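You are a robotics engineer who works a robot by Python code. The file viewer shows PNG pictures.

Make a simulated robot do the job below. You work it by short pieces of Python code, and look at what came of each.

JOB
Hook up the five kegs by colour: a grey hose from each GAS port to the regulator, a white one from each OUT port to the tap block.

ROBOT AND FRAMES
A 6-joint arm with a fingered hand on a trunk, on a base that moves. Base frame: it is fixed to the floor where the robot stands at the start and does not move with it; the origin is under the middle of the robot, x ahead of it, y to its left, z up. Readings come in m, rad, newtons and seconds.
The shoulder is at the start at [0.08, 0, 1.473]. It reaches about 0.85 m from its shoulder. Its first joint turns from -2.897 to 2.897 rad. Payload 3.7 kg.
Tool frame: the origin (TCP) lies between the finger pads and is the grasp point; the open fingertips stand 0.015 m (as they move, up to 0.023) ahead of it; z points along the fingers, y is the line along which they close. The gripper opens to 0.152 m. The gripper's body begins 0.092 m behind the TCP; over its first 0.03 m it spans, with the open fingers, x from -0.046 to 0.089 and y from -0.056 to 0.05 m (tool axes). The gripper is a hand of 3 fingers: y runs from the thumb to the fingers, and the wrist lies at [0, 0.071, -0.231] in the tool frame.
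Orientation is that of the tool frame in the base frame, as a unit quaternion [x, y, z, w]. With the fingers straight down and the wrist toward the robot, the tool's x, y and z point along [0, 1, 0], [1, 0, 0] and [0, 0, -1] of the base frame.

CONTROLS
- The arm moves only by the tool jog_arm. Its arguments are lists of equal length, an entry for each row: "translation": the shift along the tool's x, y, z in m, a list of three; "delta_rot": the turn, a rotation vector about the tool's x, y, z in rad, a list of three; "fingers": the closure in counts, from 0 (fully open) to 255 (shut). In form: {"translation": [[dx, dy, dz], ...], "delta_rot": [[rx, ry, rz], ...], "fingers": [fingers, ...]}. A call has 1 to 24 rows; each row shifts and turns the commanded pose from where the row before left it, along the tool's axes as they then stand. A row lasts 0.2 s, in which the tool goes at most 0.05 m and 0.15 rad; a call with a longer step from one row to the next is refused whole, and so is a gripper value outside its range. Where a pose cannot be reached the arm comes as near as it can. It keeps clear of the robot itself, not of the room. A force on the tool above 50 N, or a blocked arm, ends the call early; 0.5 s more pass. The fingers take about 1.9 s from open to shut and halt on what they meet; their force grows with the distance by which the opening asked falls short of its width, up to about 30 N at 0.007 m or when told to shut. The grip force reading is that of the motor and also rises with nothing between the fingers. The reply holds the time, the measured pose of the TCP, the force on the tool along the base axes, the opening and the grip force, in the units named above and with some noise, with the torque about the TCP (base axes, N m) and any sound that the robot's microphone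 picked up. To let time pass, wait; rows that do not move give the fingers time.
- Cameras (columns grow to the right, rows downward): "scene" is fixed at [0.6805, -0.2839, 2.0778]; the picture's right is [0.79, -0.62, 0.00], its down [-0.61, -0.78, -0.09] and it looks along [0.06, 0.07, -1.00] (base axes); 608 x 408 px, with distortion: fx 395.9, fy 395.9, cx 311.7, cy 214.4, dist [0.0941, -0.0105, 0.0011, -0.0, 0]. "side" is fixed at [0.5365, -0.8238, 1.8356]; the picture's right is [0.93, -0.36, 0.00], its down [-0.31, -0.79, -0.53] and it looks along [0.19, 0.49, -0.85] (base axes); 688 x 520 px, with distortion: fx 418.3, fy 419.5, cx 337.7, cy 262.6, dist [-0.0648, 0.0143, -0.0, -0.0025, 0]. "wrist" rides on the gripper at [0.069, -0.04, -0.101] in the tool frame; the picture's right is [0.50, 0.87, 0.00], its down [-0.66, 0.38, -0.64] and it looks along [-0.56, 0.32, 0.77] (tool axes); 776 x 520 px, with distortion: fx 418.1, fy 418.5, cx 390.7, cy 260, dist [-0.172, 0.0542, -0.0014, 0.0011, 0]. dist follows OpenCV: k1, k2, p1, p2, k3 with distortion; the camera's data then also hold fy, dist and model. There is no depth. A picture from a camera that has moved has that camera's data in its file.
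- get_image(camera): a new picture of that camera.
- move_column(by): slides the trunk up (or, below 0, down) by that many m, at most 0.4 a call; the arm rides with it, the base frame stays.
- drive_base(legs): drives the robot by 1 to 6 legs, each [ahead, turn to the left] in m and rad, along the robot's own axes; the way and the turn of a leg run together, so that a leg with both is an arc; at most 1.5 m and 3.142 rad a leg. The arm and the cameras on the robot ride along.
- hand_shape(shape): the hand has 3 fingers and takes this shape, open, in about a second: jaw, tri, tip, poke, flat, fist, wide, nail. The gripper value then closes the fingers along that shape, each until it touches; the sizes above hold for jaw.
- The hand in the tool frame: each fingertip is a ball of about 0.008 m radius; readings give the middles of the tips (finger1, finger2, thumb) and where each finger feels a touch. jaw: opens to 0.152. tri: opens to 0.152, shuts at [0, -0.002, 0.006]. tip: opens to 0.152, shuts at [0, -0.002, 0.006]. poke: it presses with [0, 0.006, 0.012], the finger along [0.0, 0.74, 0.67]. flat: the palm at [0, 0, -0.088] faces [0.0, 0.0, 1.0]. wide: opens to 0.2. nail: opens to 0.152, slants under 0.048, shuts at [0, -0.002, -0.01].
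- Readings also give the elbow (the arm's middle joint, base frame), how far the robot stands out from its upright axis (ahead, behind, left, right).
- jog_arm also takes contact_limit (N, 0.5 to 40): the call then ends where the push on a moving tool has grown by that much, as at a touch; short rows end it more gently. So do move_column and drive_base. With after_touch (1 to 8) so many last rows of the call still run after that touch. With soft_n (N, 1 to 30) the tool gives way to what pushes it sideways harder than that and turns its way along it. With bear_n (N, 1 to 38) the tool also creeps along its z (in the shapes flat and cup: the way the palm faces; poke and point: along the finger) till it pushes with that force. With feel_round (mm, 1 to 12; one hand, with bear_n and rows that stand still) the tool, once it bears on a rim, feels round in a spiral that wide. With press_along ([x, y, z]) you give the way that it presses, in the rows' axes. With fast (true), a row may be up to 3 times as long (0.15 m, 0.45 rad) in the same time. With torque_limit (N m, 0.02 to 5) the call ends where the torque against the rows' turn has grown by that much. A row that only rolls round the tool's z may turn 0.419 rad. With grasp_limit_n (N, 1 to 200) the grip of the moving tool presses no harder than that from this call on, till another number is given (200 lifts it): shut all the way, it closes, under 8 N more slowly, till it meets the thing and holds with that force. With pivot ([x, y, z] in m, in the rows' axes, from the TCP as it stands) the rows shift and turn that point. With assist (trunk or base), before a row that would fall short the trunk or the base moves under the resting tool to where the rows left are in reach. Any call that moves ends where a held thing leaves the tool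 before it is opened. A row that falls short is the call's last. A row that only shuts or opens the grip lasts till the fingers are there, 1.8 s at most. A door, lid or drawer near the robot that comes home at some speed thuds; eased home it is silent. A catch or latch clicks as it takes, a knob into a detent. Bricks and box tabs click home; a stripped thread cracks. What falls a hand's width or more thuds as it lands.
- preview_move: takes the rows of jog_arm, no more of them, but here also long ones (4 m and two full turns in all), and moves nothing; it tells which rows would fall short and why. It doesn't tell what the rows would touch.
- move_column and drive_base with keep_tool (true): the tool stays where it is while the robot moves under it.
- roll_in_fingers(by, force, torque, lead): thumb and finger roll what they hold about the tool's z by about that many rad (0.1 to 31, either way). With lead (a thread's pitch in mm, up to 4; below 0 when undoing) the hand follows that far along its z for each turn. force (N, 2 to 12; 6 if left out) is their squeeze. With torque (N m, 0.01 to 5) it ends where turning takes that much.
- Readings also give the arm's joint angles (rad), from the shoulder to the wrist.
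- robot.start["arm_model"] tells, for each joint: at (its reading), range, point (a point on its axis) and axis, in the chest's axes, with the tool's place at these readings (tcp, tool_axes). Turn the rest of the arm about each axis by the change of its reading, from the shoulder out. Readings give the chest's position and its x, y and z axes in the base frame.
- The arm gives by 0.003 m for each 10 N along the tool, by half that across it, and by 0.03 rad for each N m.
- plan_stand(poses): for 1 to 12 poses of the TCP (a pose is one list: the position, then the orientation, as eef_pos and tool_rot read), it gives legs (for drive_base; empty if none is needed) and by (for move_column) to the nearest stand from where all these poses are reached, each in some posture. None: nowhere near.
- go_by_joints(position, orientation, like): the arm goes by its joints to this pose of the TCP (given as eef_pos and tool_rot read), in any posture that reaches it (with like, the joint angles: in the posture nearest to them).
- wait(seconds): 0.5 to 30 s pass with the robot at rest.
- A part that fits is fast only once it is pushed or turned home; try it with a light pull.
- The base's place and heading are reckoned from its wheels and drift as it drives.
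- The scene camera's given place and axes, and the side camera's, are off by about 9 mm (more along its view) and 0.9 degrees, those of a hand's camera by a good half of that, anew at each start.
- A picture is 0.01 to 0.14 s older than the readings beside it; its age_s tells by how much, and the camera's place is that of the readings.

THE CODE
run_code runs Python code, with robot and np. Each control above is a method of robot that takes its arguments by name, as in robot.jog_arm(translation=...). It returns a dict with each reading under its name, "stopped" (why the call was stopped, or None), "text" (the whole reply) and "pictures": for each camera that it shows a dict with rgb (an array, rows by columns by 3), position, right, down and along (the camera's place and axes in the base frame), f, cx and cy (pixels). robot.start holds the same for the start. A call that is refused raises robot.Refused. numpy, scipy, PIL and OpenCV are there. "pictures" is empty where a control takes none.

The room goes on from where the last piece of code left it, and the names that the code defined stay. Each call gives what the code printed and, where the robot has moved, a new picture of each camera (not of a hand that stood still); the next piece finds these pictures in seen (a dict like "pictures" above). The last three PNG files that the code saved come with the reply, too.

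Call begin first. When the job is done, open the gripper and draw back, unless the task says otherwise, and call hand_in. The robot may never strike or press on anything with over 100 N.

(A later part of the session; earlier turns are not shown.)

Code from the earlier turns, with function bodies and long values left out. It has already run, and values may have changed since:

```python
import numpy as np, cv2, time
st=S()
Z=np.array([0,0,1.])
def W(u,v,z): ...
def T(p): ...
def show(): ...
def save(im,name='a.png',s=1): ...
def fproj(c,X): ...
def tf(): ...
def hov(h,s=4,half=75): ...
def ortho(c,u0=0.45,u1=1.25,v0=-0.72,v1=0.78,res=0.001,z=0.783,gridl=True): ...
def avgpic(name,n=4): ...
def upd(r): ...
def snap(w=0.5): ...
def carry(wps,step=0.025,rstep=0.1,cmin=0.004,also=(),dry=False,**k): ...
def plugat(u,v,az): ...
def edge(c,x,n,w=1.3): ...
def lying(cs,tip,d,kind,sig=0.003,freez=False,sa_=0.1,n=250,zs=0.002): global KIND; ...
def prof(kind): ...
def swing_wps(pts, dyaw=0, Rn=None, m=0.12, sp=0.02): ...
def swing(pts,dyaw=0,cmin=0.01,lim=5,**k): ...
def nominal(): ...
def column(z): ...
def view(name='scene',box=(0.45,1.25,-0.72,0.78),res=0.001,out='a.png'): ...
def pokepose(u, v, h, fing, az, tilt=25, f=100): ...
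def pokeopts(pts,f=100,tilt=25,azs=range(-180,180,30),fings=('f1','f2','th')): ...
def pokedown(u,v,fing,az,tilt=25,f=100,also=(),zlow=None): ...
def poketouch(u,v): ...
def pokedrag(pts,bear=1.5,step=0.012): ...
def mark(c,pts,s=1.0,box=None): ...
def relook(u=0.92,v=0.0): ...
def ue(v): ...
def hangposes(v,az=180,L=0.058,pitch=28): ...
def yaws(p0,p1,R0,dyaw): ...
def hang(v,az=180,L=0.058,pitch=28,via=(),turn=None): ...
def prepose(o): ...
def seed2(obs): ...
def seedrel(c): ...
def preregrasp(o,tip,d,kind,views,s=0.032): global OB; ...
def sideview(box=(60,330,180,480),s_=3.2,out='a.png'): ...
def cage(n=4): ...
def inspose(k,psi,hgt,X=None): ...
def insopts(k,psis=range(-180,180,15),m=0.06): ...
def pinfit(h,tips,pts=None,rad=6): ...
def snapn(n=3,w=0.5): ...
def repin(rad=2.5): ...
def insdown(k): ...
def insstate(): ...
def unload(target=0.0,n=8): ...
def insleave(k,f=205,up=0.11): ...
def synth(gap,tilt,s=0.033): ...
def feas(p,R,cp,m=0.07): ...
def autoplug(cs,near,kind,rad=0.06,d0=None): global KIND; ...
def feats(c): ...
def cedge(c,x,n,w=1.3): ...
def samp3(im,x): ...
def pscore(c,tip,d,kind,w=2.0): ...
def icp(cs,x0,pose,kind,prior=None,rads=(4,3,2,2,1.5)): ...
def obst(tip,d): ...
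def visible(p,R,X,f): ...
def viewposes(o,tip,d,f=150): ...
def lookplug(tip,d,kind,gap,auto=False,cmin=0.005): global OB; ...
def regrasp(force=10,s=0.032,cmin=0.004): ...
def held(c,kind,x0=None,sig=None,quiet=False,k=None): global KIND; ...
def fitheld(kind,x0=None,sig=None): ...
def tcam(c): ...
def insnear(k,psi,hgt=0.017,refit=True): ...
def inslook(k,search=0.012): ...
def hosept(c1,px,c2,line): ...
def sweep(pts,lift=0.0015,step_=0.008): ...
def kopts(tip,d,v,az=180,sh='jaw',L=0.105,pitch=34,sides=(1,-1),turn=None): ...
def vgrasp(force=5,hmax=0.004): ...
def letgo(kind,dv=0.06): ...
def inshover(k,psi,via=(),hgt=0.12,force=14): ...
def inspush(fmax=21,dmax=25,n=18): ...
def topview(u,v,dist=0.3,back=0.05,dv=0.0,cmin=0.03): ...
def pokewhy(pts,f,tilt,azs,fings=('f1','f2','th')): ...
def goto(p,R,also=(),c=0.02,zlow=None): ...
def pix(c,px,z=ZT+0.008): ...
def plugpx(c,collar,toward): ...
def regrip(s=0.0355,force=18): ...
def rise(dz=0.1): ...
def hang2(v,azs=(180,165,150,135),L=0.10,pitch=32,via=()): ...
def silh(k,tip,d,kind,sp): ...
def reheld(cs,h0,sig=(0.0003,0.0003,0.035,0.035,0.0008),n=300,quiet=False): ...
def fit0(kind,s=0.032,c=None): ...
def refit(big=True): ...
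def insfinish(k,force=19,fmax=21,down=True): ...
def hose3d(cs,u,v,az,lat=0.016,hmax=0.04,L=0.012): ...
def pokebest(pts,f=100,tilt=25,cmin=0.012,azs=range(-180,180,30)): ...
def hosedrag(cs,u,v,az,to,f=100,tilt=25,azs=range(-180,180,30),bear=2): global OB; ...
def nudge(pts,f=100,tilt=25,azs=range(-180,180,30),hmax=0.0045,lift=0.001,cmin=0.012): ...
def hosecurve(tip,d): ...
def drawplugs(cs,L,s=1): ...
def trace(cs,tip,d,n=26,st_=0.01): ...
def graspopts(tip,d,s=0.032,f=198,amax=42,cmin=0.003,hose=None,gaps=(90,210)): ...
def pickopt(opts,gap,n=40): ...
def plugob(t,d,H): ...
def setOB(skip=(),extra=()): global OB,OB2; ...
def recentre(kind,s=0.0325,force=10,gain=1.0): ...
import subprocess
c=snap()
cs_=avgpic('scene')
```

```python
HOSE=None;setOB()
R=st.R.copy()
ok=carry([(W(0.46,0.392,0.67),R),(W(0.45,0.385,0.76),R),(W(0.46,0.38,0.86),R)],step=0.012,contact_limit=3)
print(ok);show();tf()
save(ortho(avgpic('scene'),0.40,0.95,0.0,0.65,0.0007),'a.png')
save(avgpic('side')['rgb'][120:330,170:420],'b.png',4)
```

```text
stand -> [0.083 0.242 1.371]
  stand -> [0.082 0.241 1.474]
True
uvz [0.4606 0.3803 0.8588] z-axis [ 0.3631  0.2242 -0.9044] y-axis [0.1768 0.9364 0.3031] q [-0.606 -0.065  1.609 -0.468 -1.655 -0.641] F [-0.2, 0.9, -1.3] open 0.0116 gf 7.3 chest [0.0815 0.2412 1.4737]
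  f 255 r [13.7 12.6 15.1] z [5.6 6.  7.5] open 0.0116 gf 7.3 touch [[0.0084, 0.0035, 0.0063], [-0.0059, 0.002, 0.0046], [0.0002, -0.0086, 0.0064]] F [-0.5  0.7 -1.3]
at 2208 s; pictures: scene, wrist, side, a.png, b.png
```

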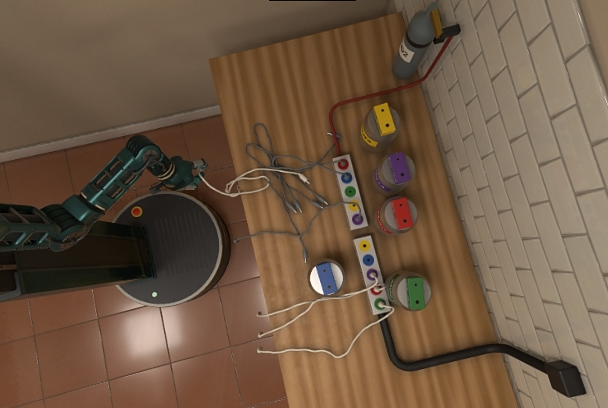

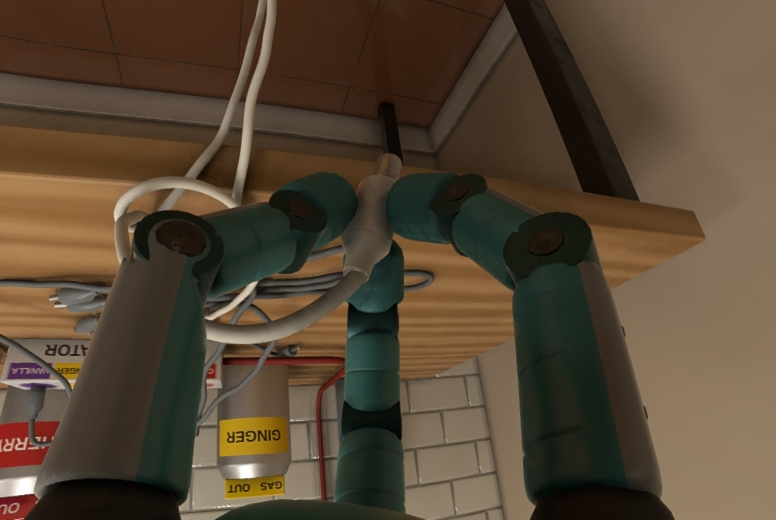

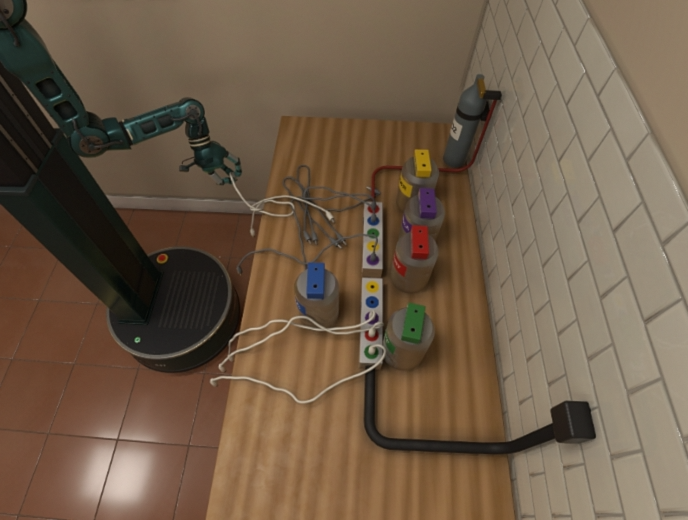

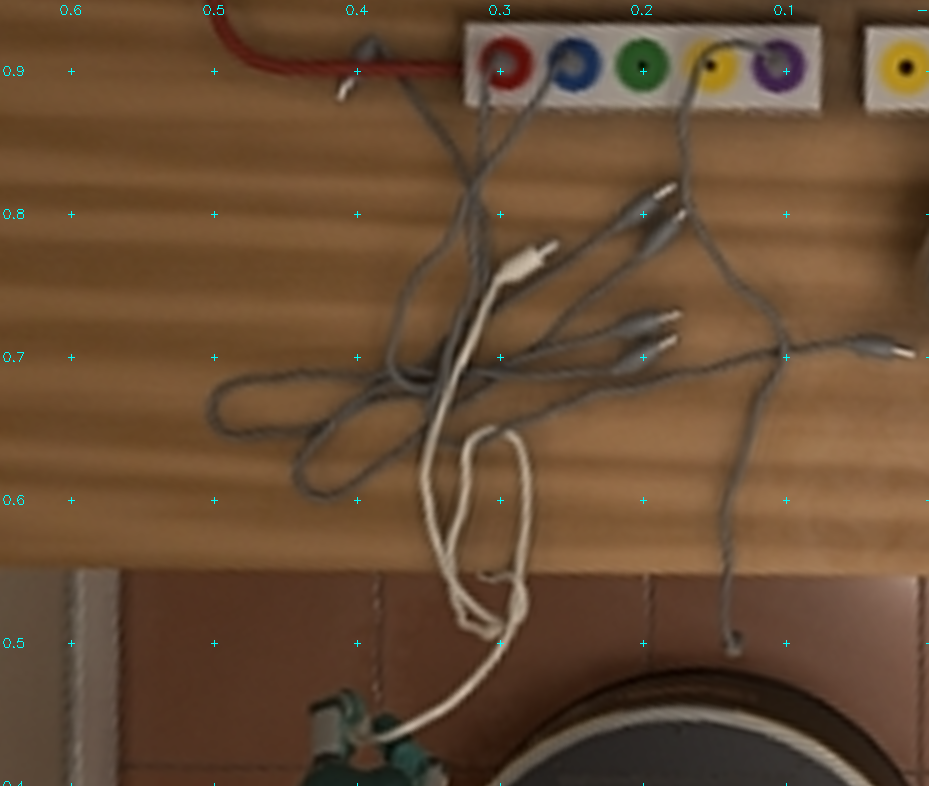

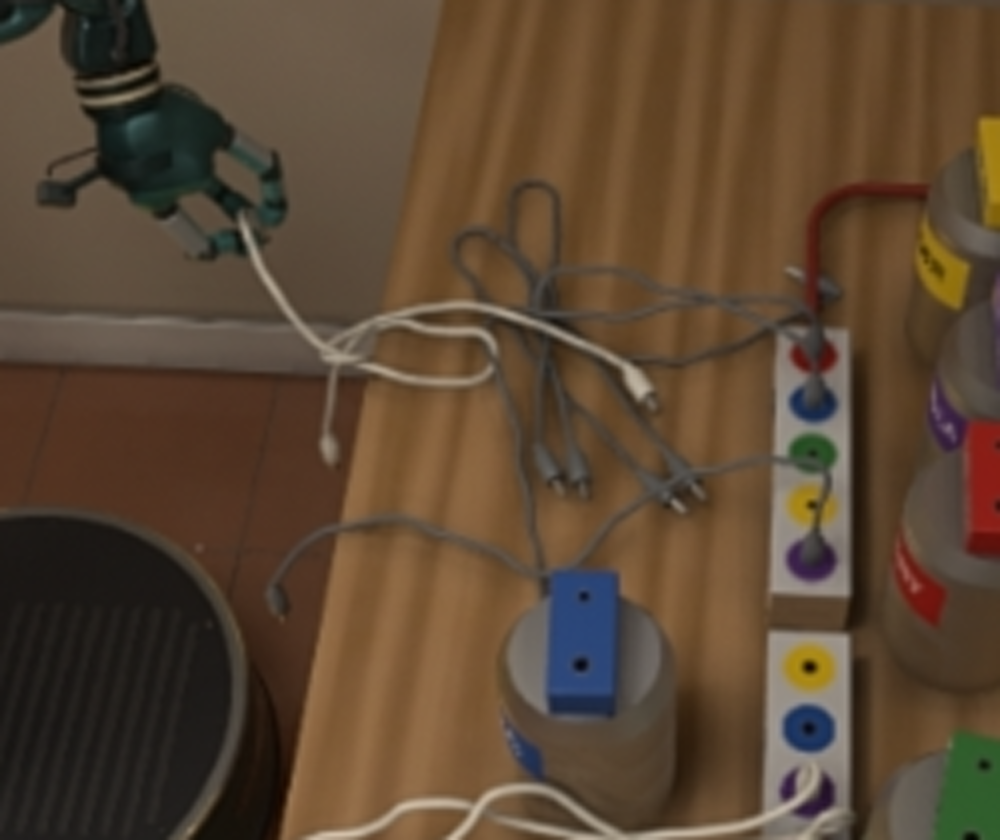

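```python
ok=carry([(W(0.52,0.37,0.93),R),(W(0.62,0.36,1.0),R)],step=0.012,contact_limit=3)
print(ok);show();tf()
save(ortho(avgpic('scene'),0.40,0.95,0.0,0.65,0.0007),'a.png')
save(avgpic('side')['rgb'][100:310,170:420],'b.png',4)
```

```text
True
uvz [0.6196 0.3604 1.0003] z-axis [ 0.3636  0.2238 -0.9043] y-axis [0.1792 0.9358 0.3037] q [-0.34   0.36   1.587 -0.506 -1.888 -1.065] F [-0.4, -0.1, -0.9] open 0.0102 gf 10.1 chest [0.0819 0.2412 1.4737]
  f 255 r [13.7 10.4 15.1] z [5.6 6.  7.5] open 0.0102 gf 10.1 touch [[0.008, 0.003, 0.0074], [-0.0051, 0.0014, 0.0062], [0.0003, -0.0103, 0.0063]] F [-0.3 -0.3 -0.9]
at 2220 s; pictures: scene, wrist, side, a.png, b.png
```

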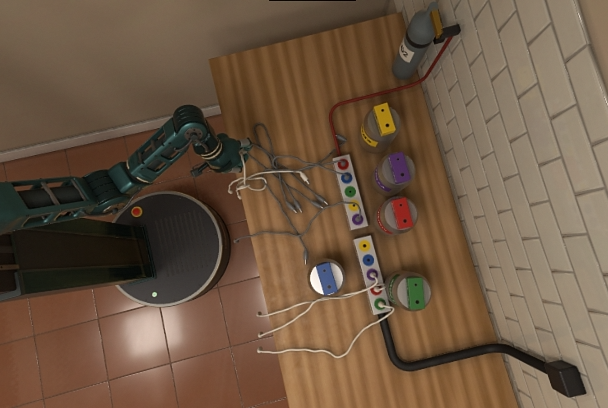

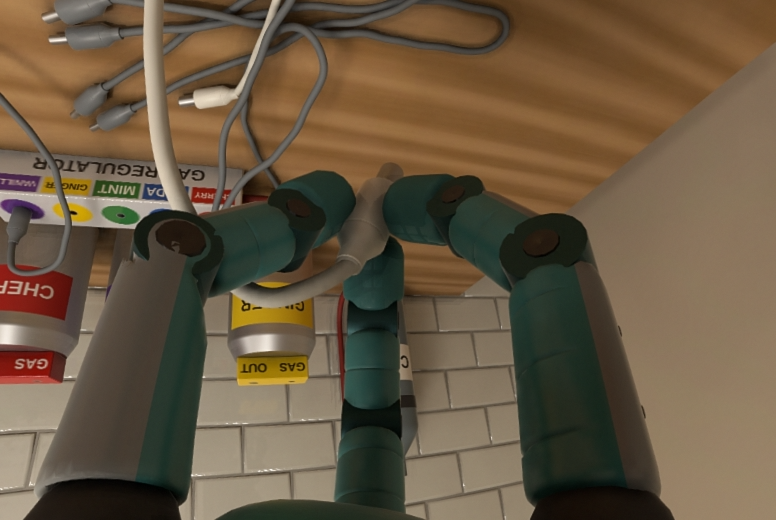

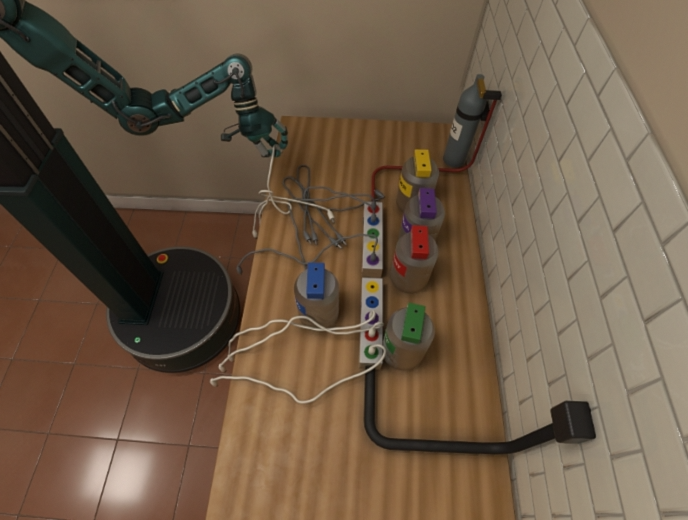

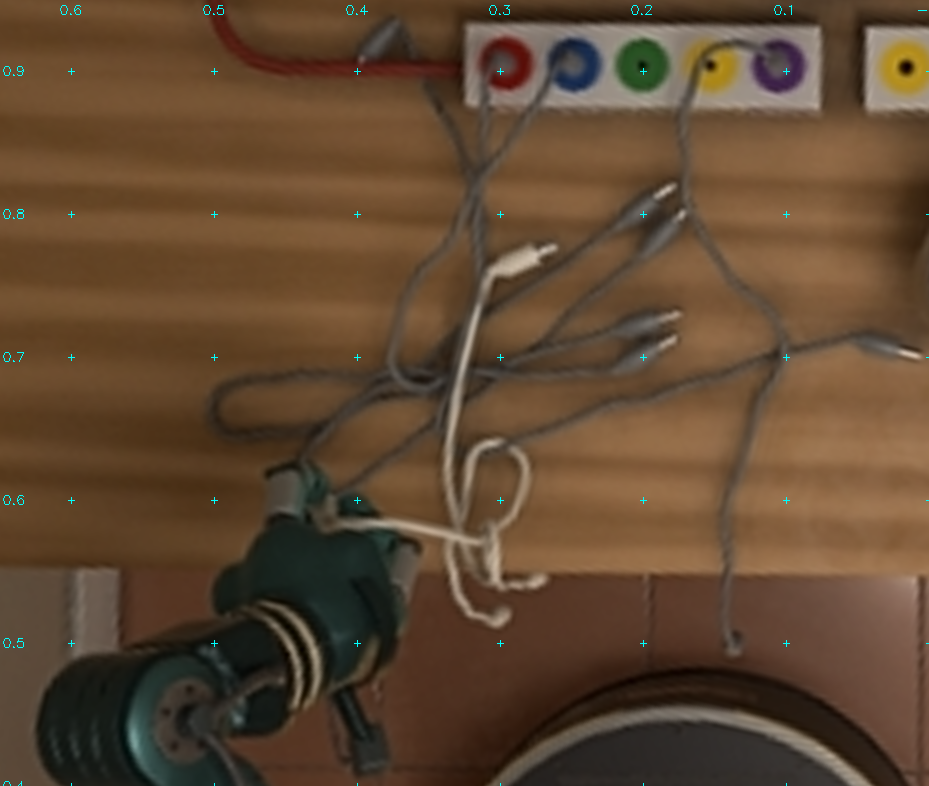

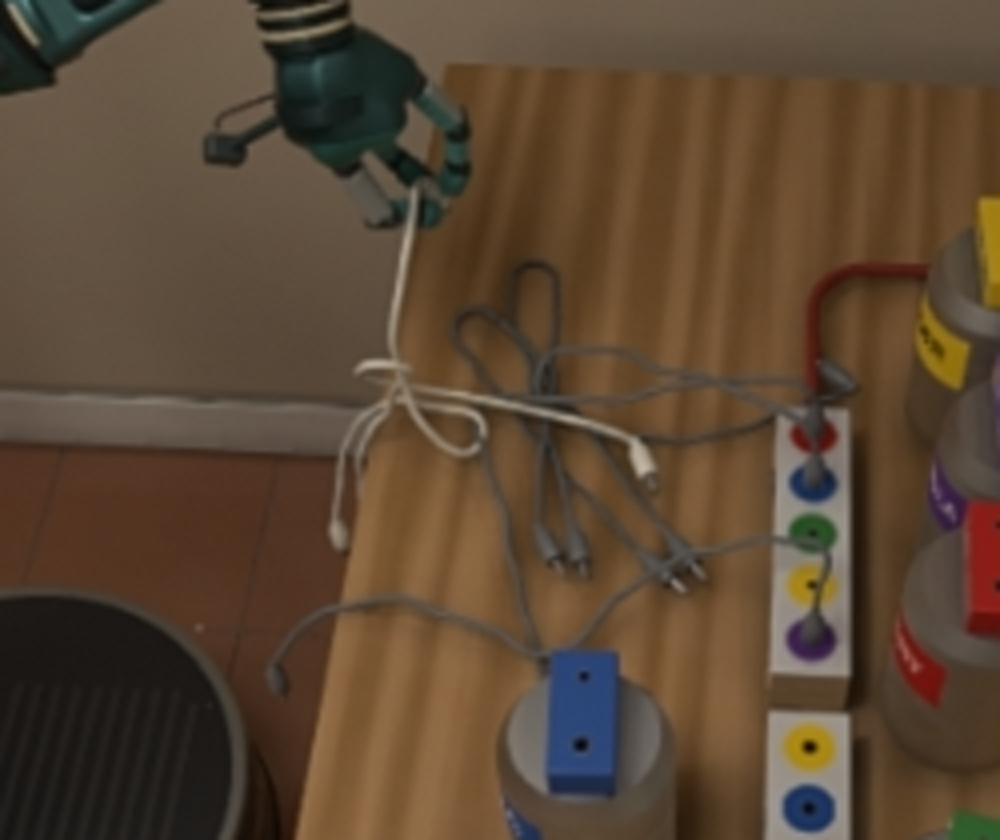

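```python
h=refit();save(hov(h),'c.png')
a=avgpic('scene',8);b=avgpic('side',8)
A=cv2.resize(a['rgb'][150:215,215:280],None,fx=11,fy=11,interpolation=cv2.INTER_LANCZOS4)
B=cv2.resize(b['rgb'][175:240,243:308],None,fx=11,fy=11,interpolation=cv2.INTER_LANCZOS4)
save(np.hstack([A,B]),'a.png')
```

```text
reheld: sc 45.9 rms 0.43 n 115 pin 31 centre 0.8 -2.8 tilt 11.9 10.4 s 33.8 moved [ 0. -0. -0.]
at 2221 s; pictures: scene, wrist, side, c.png, a.png
```

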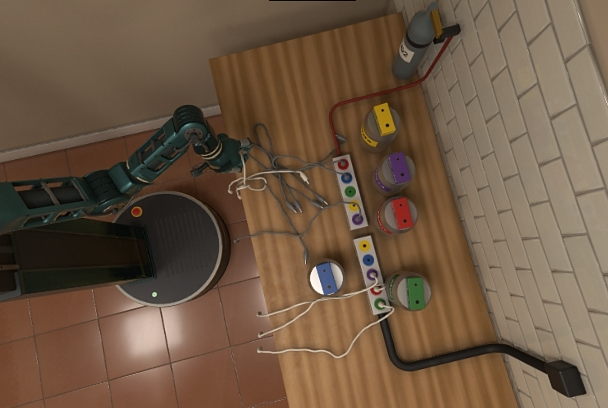

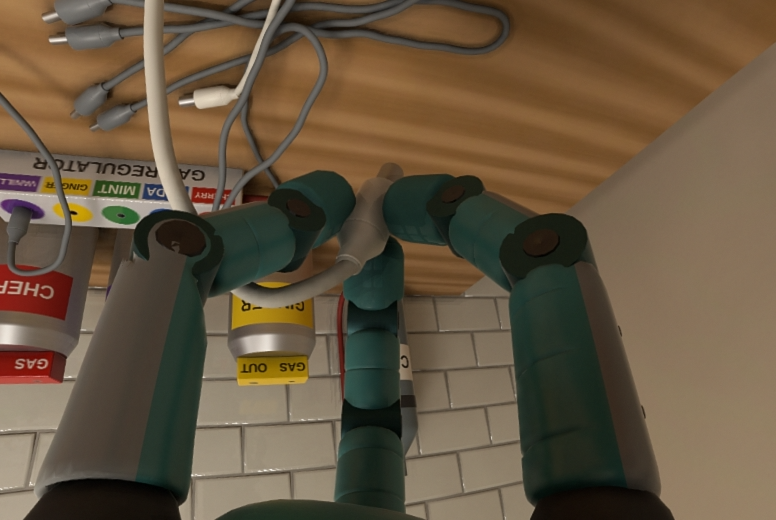

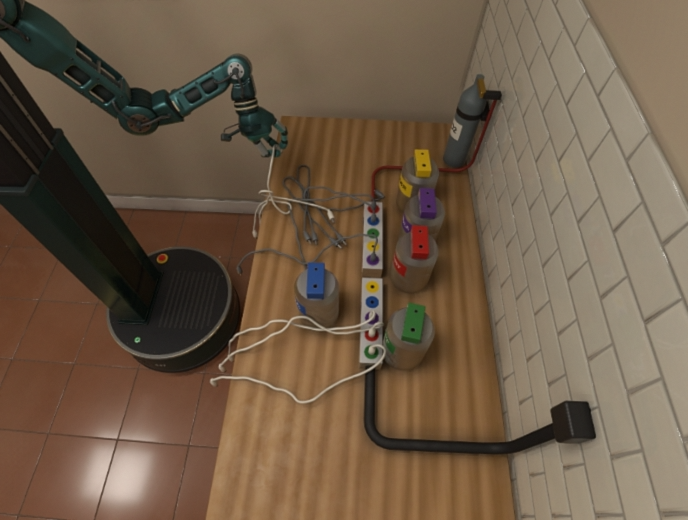

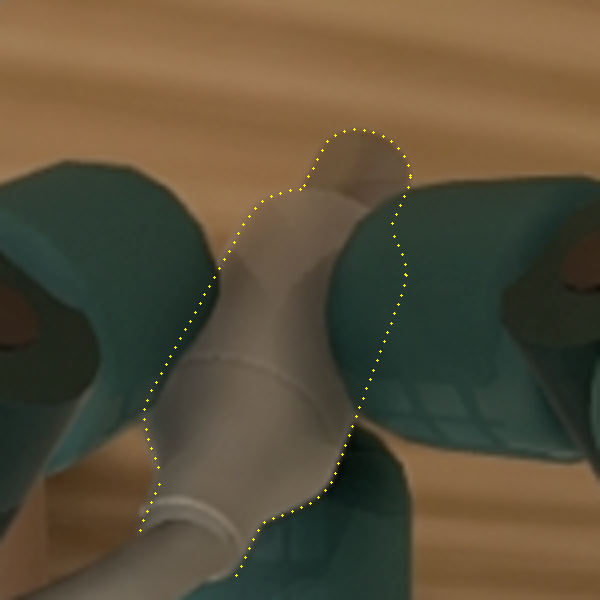

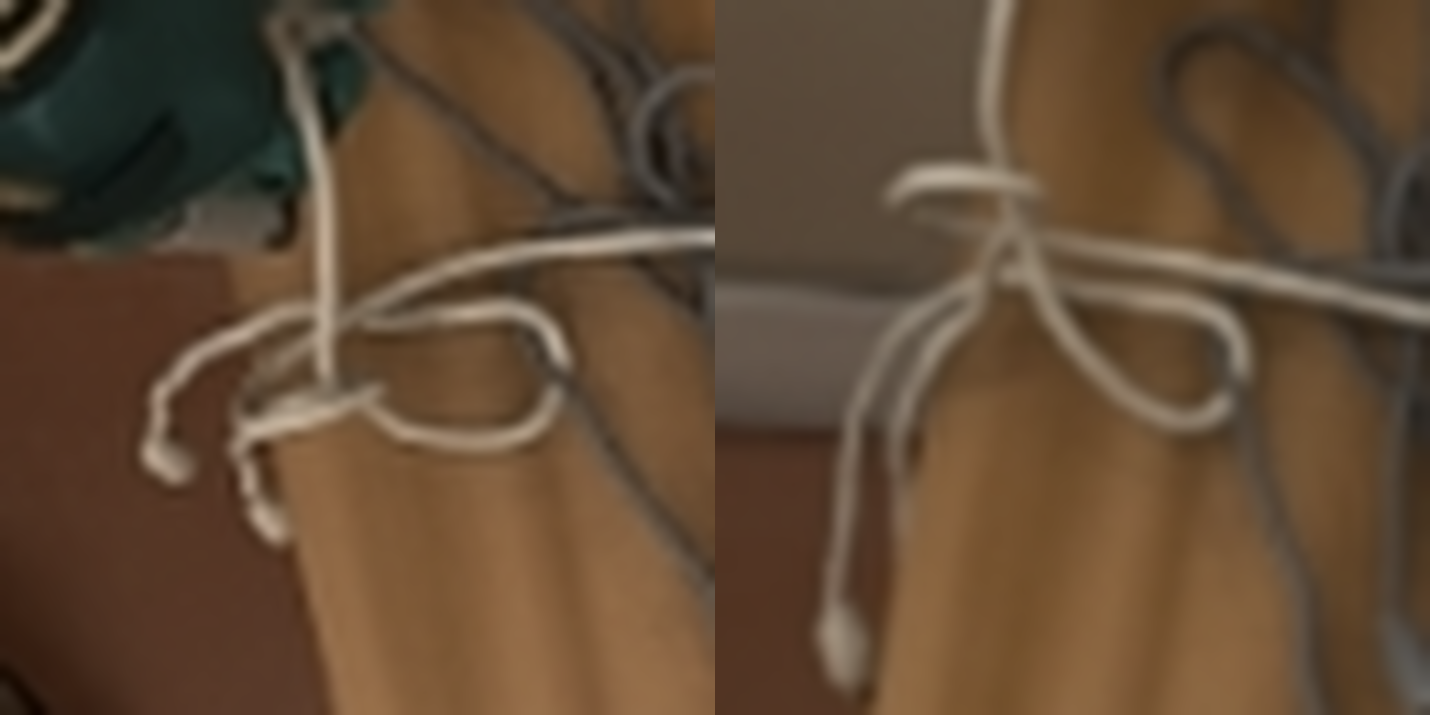

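```python
nominal()
ok=carry([(W(0.72,0.36,1.08),R)],step=0.010,contact_limit=3)
print(ok);show();tf()
def zoom2(X,half=45,fx=8):
    a=avgpic('scene',4);b=avgpic('side',4);out=[]
    for c in (a,b):
        m=np.round(fproj(c,X)).astype(int);x0=int(np.clip(m[0]-half,0,c['rgb'].shape[1]-2*half));y0=int(np.clip(m[1]-half,0,c['rgb'].shape[0]-2*half))
        out.append(cv2.resize(c['rgb'][y0:y0+2*half,x0:x0+2*half],None,fx=fx,fy=fx,interpolation=cv2.INTER_LANCZOS4))
    return np.hstack(out)
save(zoom2(W(0.65,0.3,0.87),60,6),'a.png')
```

```text
True
uvz [0.7188 0.3603 1.079 ] z-axis [ 0.3601  0.2167 -0.9074] y-axis [0.1765 0.9393 0.2943] q [-0.279  0.717  1.258 -0.511 -1.888 -1.138] F [-0.7, 0.0, -0.8] open 0.0099 gf 9.8 chest [0.0817 0.2412 1.4737]
  f 255 r [12.5 10.4 15.9] z [5.5 6.  6.8] open 0.0099 gf 9.8 touch [[0.0075, 0.0032, 0.007], [-0.0046, 0.0011, 0.0059], [0.0004, -0.0101, 0.0059]] F [-0.6 -0.3 -0.8]
at 2229 s; pictures: scene, wrist, side, a.png
```

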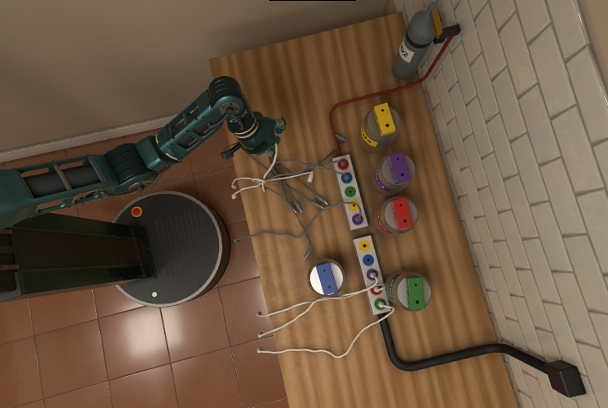

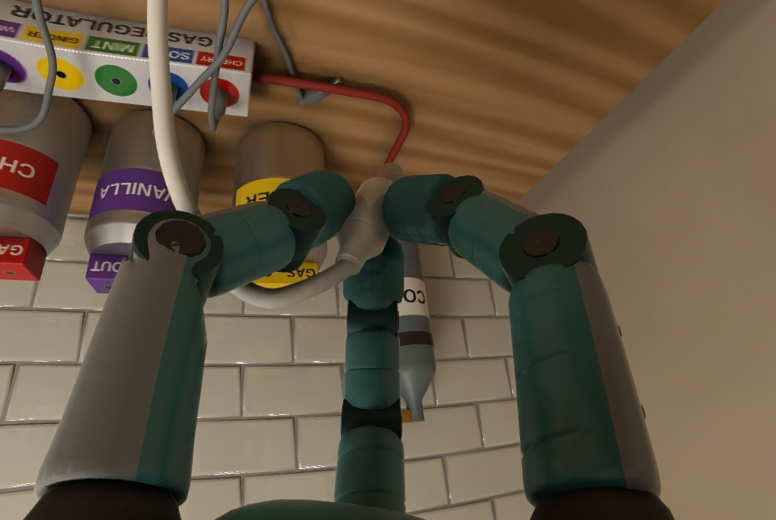

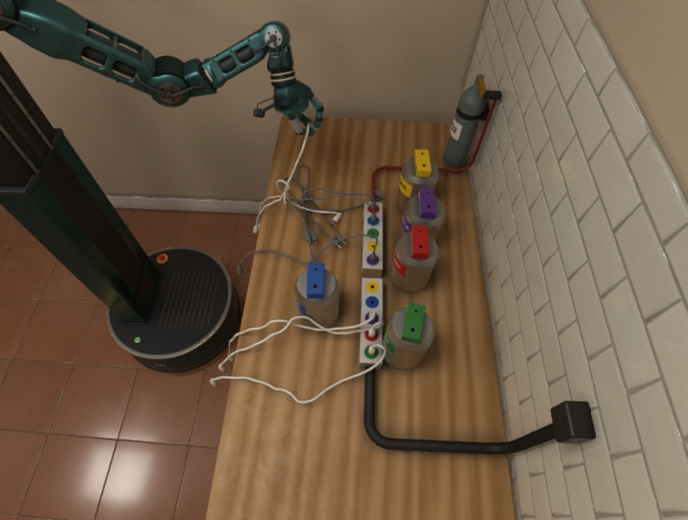

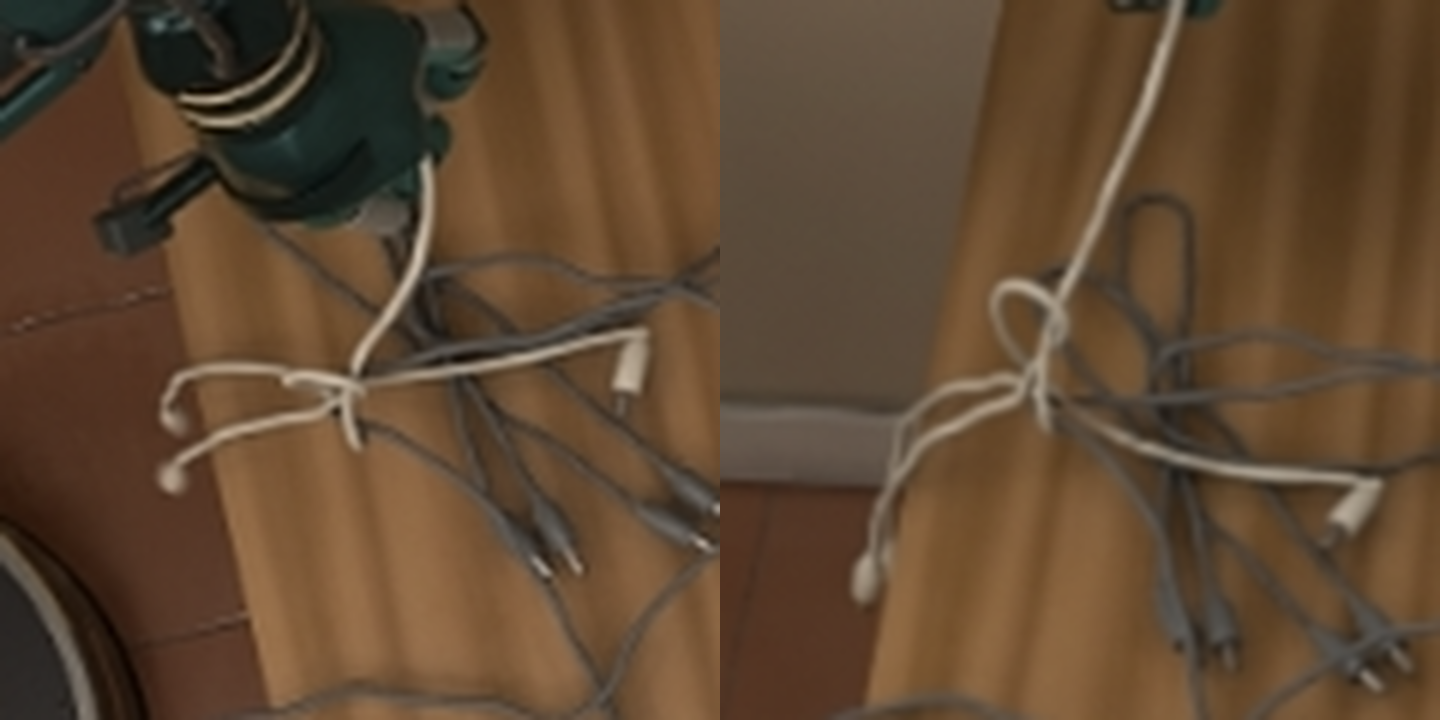

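```python
nominal();ok=swing([W(0.74,0.35,1.20)],sp=0.012,lim=3);tf()
save(zoom2(W(0.66,0.3,0.92),70,5),'a.png')
```

```text
swing end [0.74 0.35 1.2 ] tilt 24.0 q [-0.26  0.64  1.74 -0.54 -1.86 -1.16] F [-0.4 -1.4 -1.3]
  f 255 r [12.5 10.4 15.9] z [5.5 6.  6.8] open 0.0099 gf 9.8 touch [[0.0072, 0.0023, 0.0076], [-0.0043, 0.0006, 0.0061], [-0.0001, -0.0093, 0.007]] F [-0.4 -1.4 -1.3]
at 2235 s; pictures: scene, wrist, side, a.png
```

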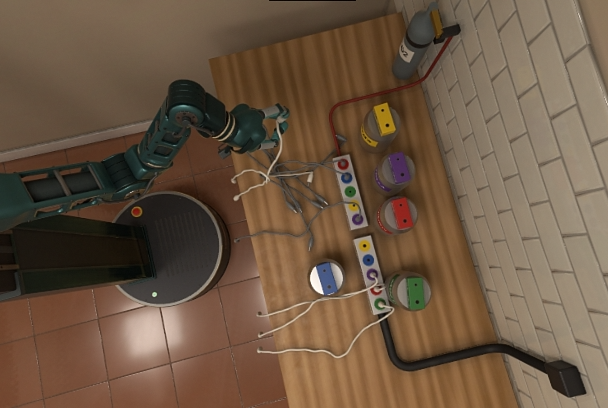

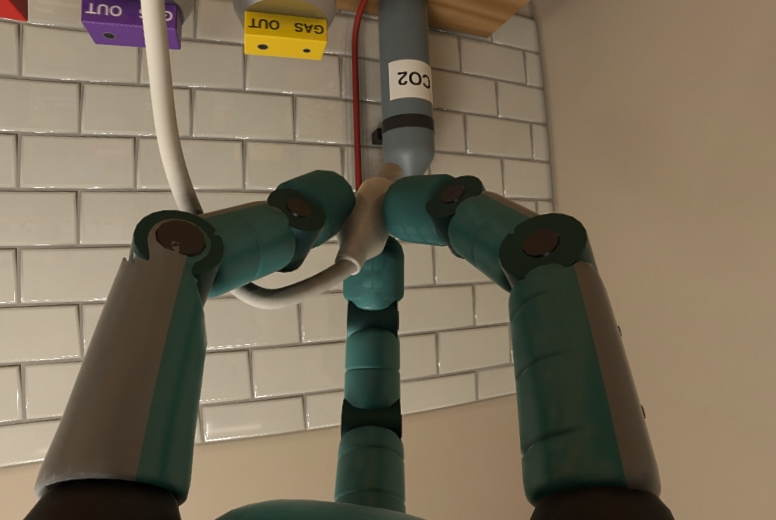

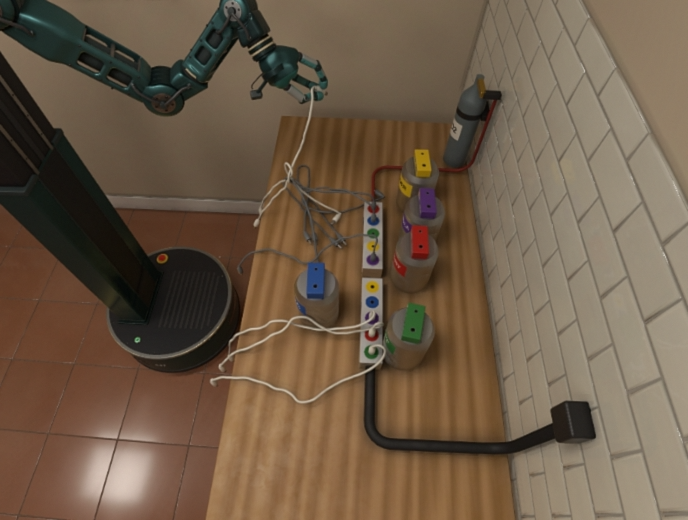

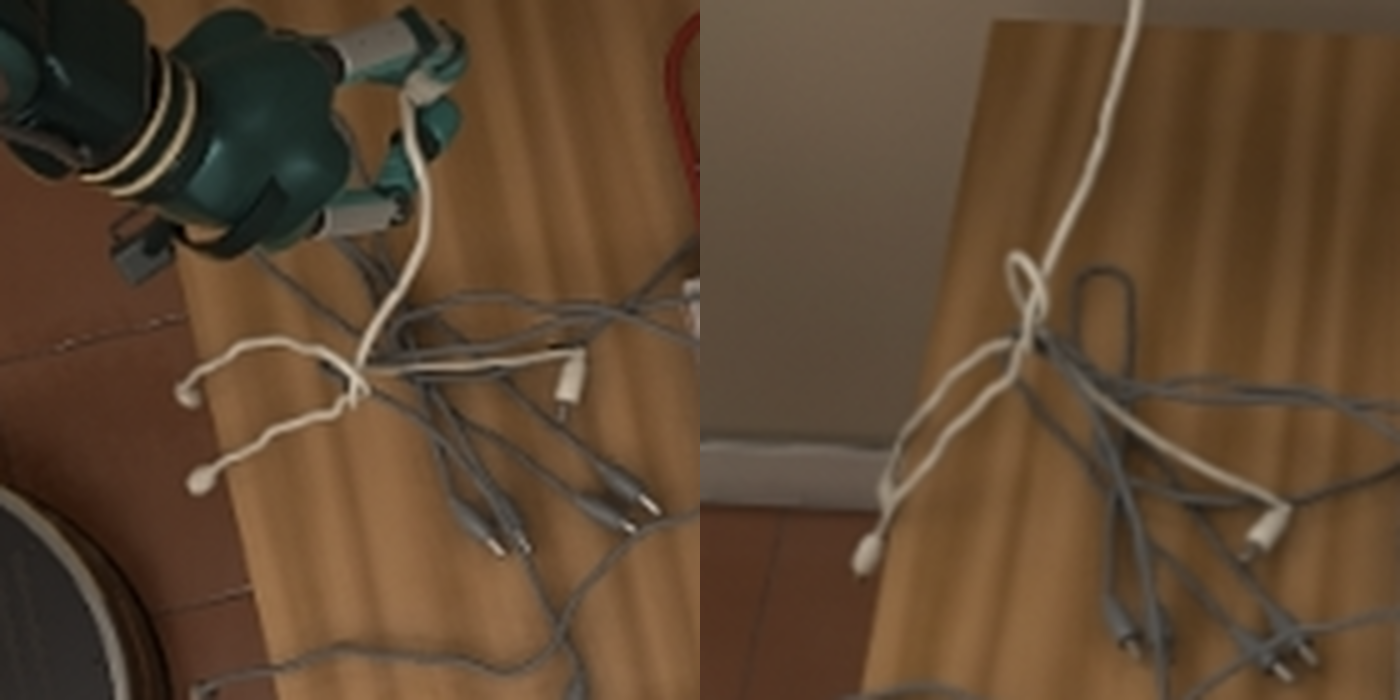

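```python
ok=swing([W(0.76,0.35,1.30)],sp=0.012,lim=3);snap(1.0);tf()
save(zoom2(W(0.68,0.3,0.95),70,5),'a.png')
```

```text
swing end [0.76  0.349 1.301] tilt 36.0 q [-0.25  0.73  1.86 -0.54 -1.86 -1.18] F [-0.3 -0.3 -1.5]
  f 255 r [12.5 10.4 15.9] z [5.5 6.  6.8] open 0.0097 gf 10.1 touch [[0.0065, 0.0019, 0.0067], [-0.0053, 0.0017, 0.0051], [0.0001, -0.0099, 0.0063]] F [-0.1  0.1 -1. ]
at 2241 s; pictures: scene, wrist, side, a.png
```

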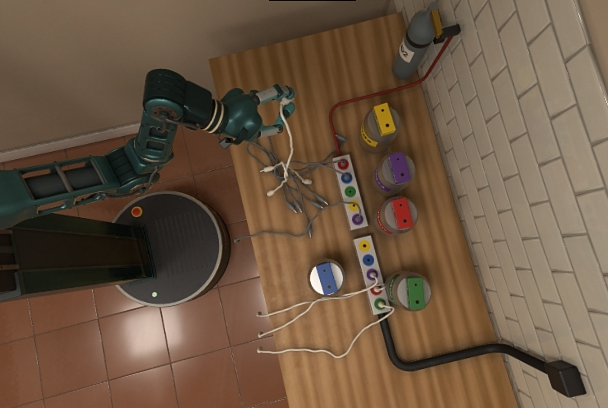

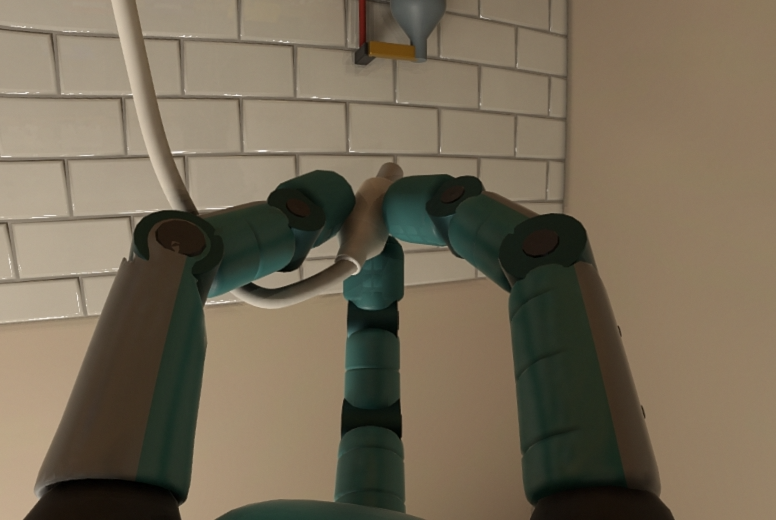

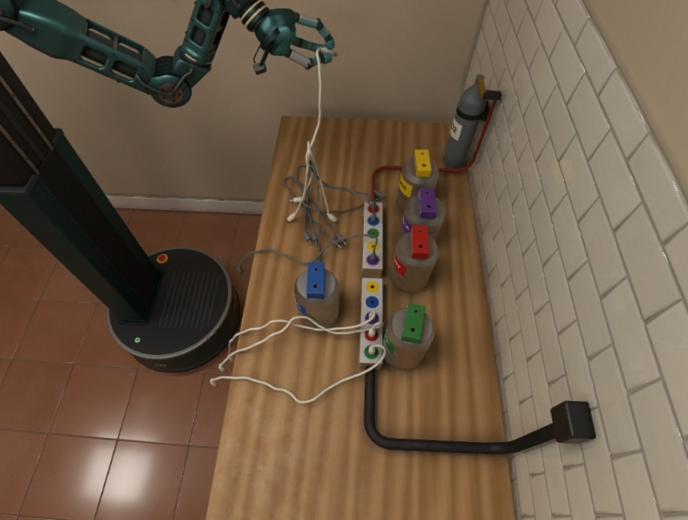

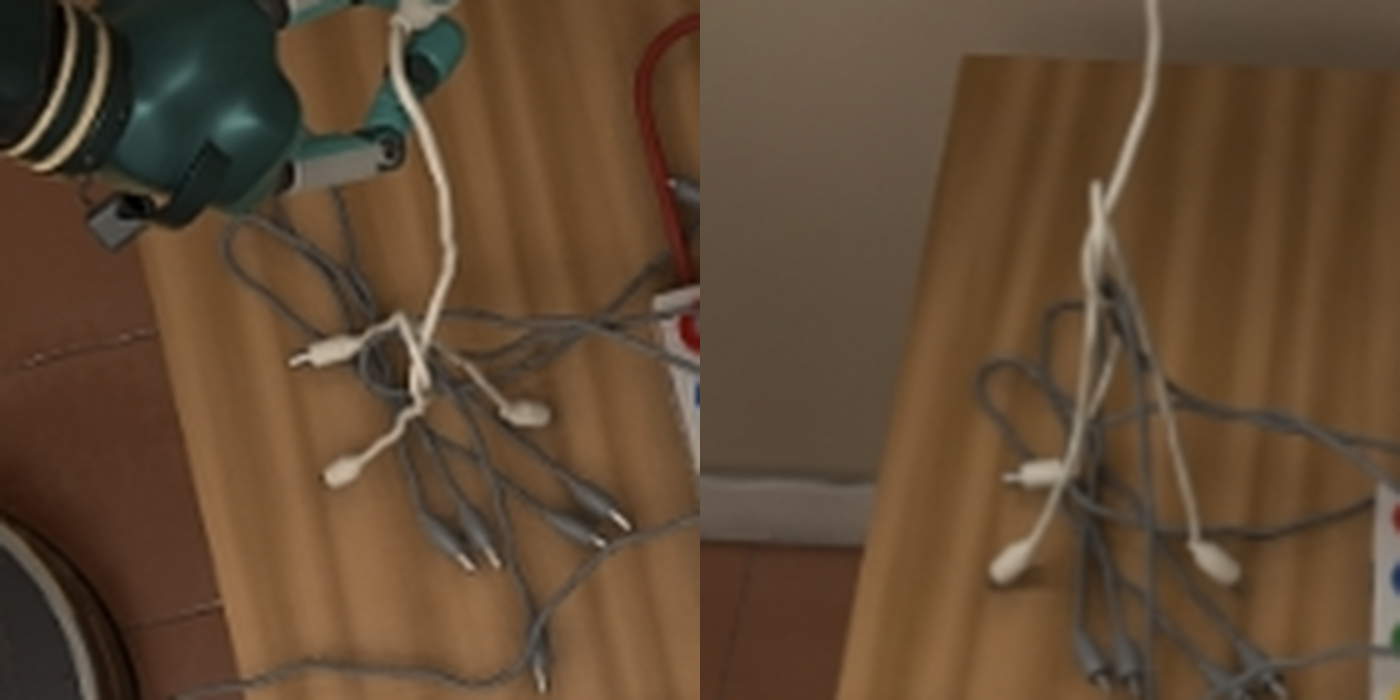

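```python
ok=swing([W(0.75,0.35,1.335)],sp=0.012,lim=3)
def jiggle(dv,n=5):
    d=st.R.T@dv;tr=[]
    for i in range(n): tr+=[(-d).tolist(),d.tolist()]
    tr+=[[0,0,0]]*2
    return upd(robot.jog_arm(translation=tr,delta_rot=[[0,0,0]]*len(tr),fingers=[st.f]*len(tr)))
a=zoom2(W(0.68,0.3,0.95),70,4)
jiggle(0.04*Z,6);snap(1.0);tf()
save(np.vstack([a,zoom2(W(0.68,0.3,0.95),70,4)]),'a.png')
```

```text
swing end [0.749 0.351 1.336] tilt 44.0 q [-0.27  0.7   2.   -0.56 -1.82 -1.16] F [ 0.3  0.3 -1.6]
  f 255 r [12.5 10.4 15.9] z [5.5 6.  6.8] open 0.0096 gf 9.9 touch [[0.0065, 0.0021, 0.0068], [-0.0057, 0.001, 0.0062], [-0.0004, -0.0098, 0.0064]] F [-0.1 -0.1 -1.2]
at 2250 s; pictures: scene, wrist, side, a.png
```

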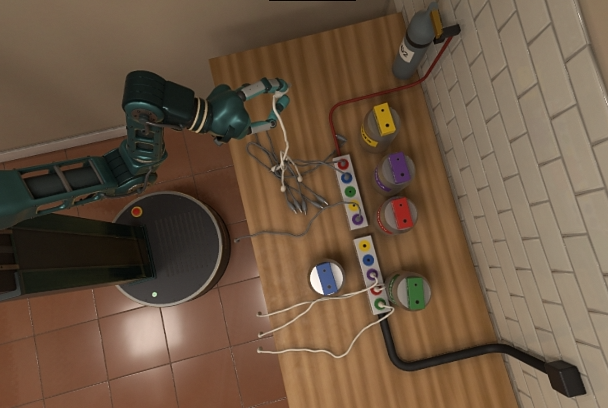

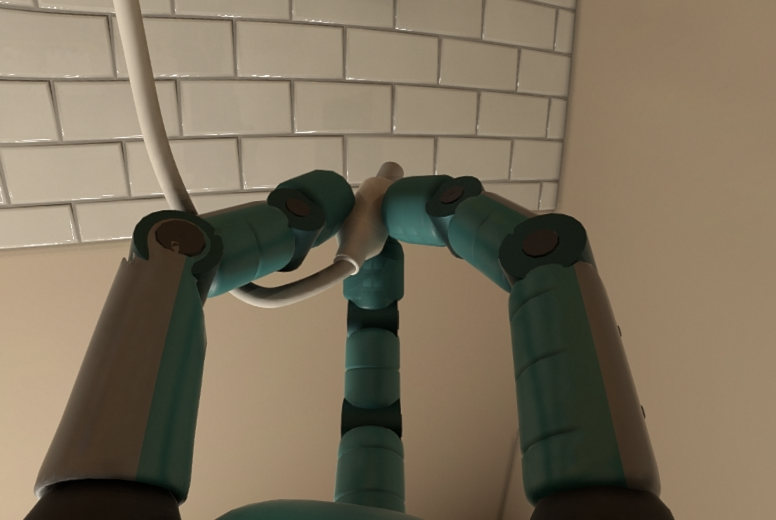

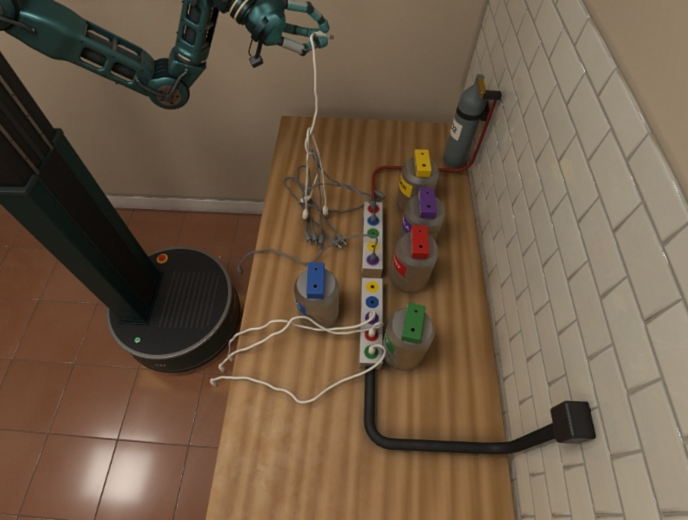

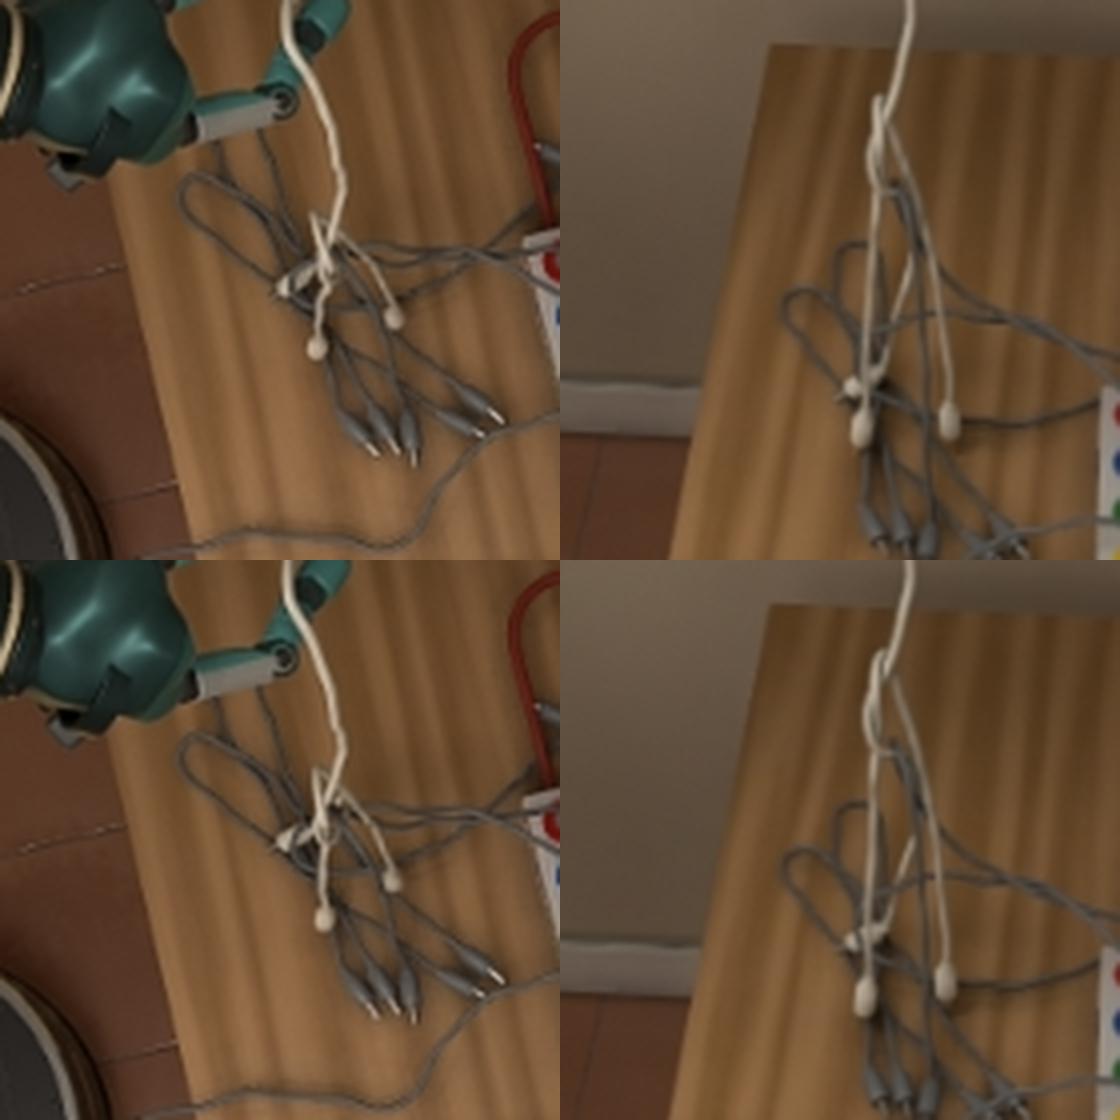

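```python
def jiggle(dv,n=5,fast=False):
    d=st.R.T@dv;tr=[]
    for i in range(n): tr+=[(-d).tolist(),d.tolist()]
    tr+=[[0,0,0]]*2
    return upd(robot.jog_arm(translation=tr,delta_rot=[[0,0,0]]*len(tr),fingers=[st.f]*len(tr),**(dict(fast=True) if fast else {})))
ok=swing([W(0.74,0.35,1.36)],sp=0.012,lim=3)
jiggle(0.075*Z,8,True);snap(1.0);tf();print(T(st.p))
save(zoom2(W(0.68,0.3,0.95),70,5),'a.png')
```

```text
swing end [0.738 0.349 1.359] tilt 48.0 q [-0.27  0.69  2.08 -0.56 -1.82 -1.16] F [ 0.1 -0.3 -2. ]
  f 255 r [11.2 10.4 15.9] z [5.8 6.  6.8] open 0.0097 gf 9.7 touch [[0.0073, 0.0026, 0.0063], [-0.0046, 0.0009, 0.0059], [0.0004, -0.0109, 0.0058]] F [ 0.  -0.2 -1.1]
[0.7402 0.3528 1.3591]
at 2259 s; pictures: scene, wrist, side, a.png
```

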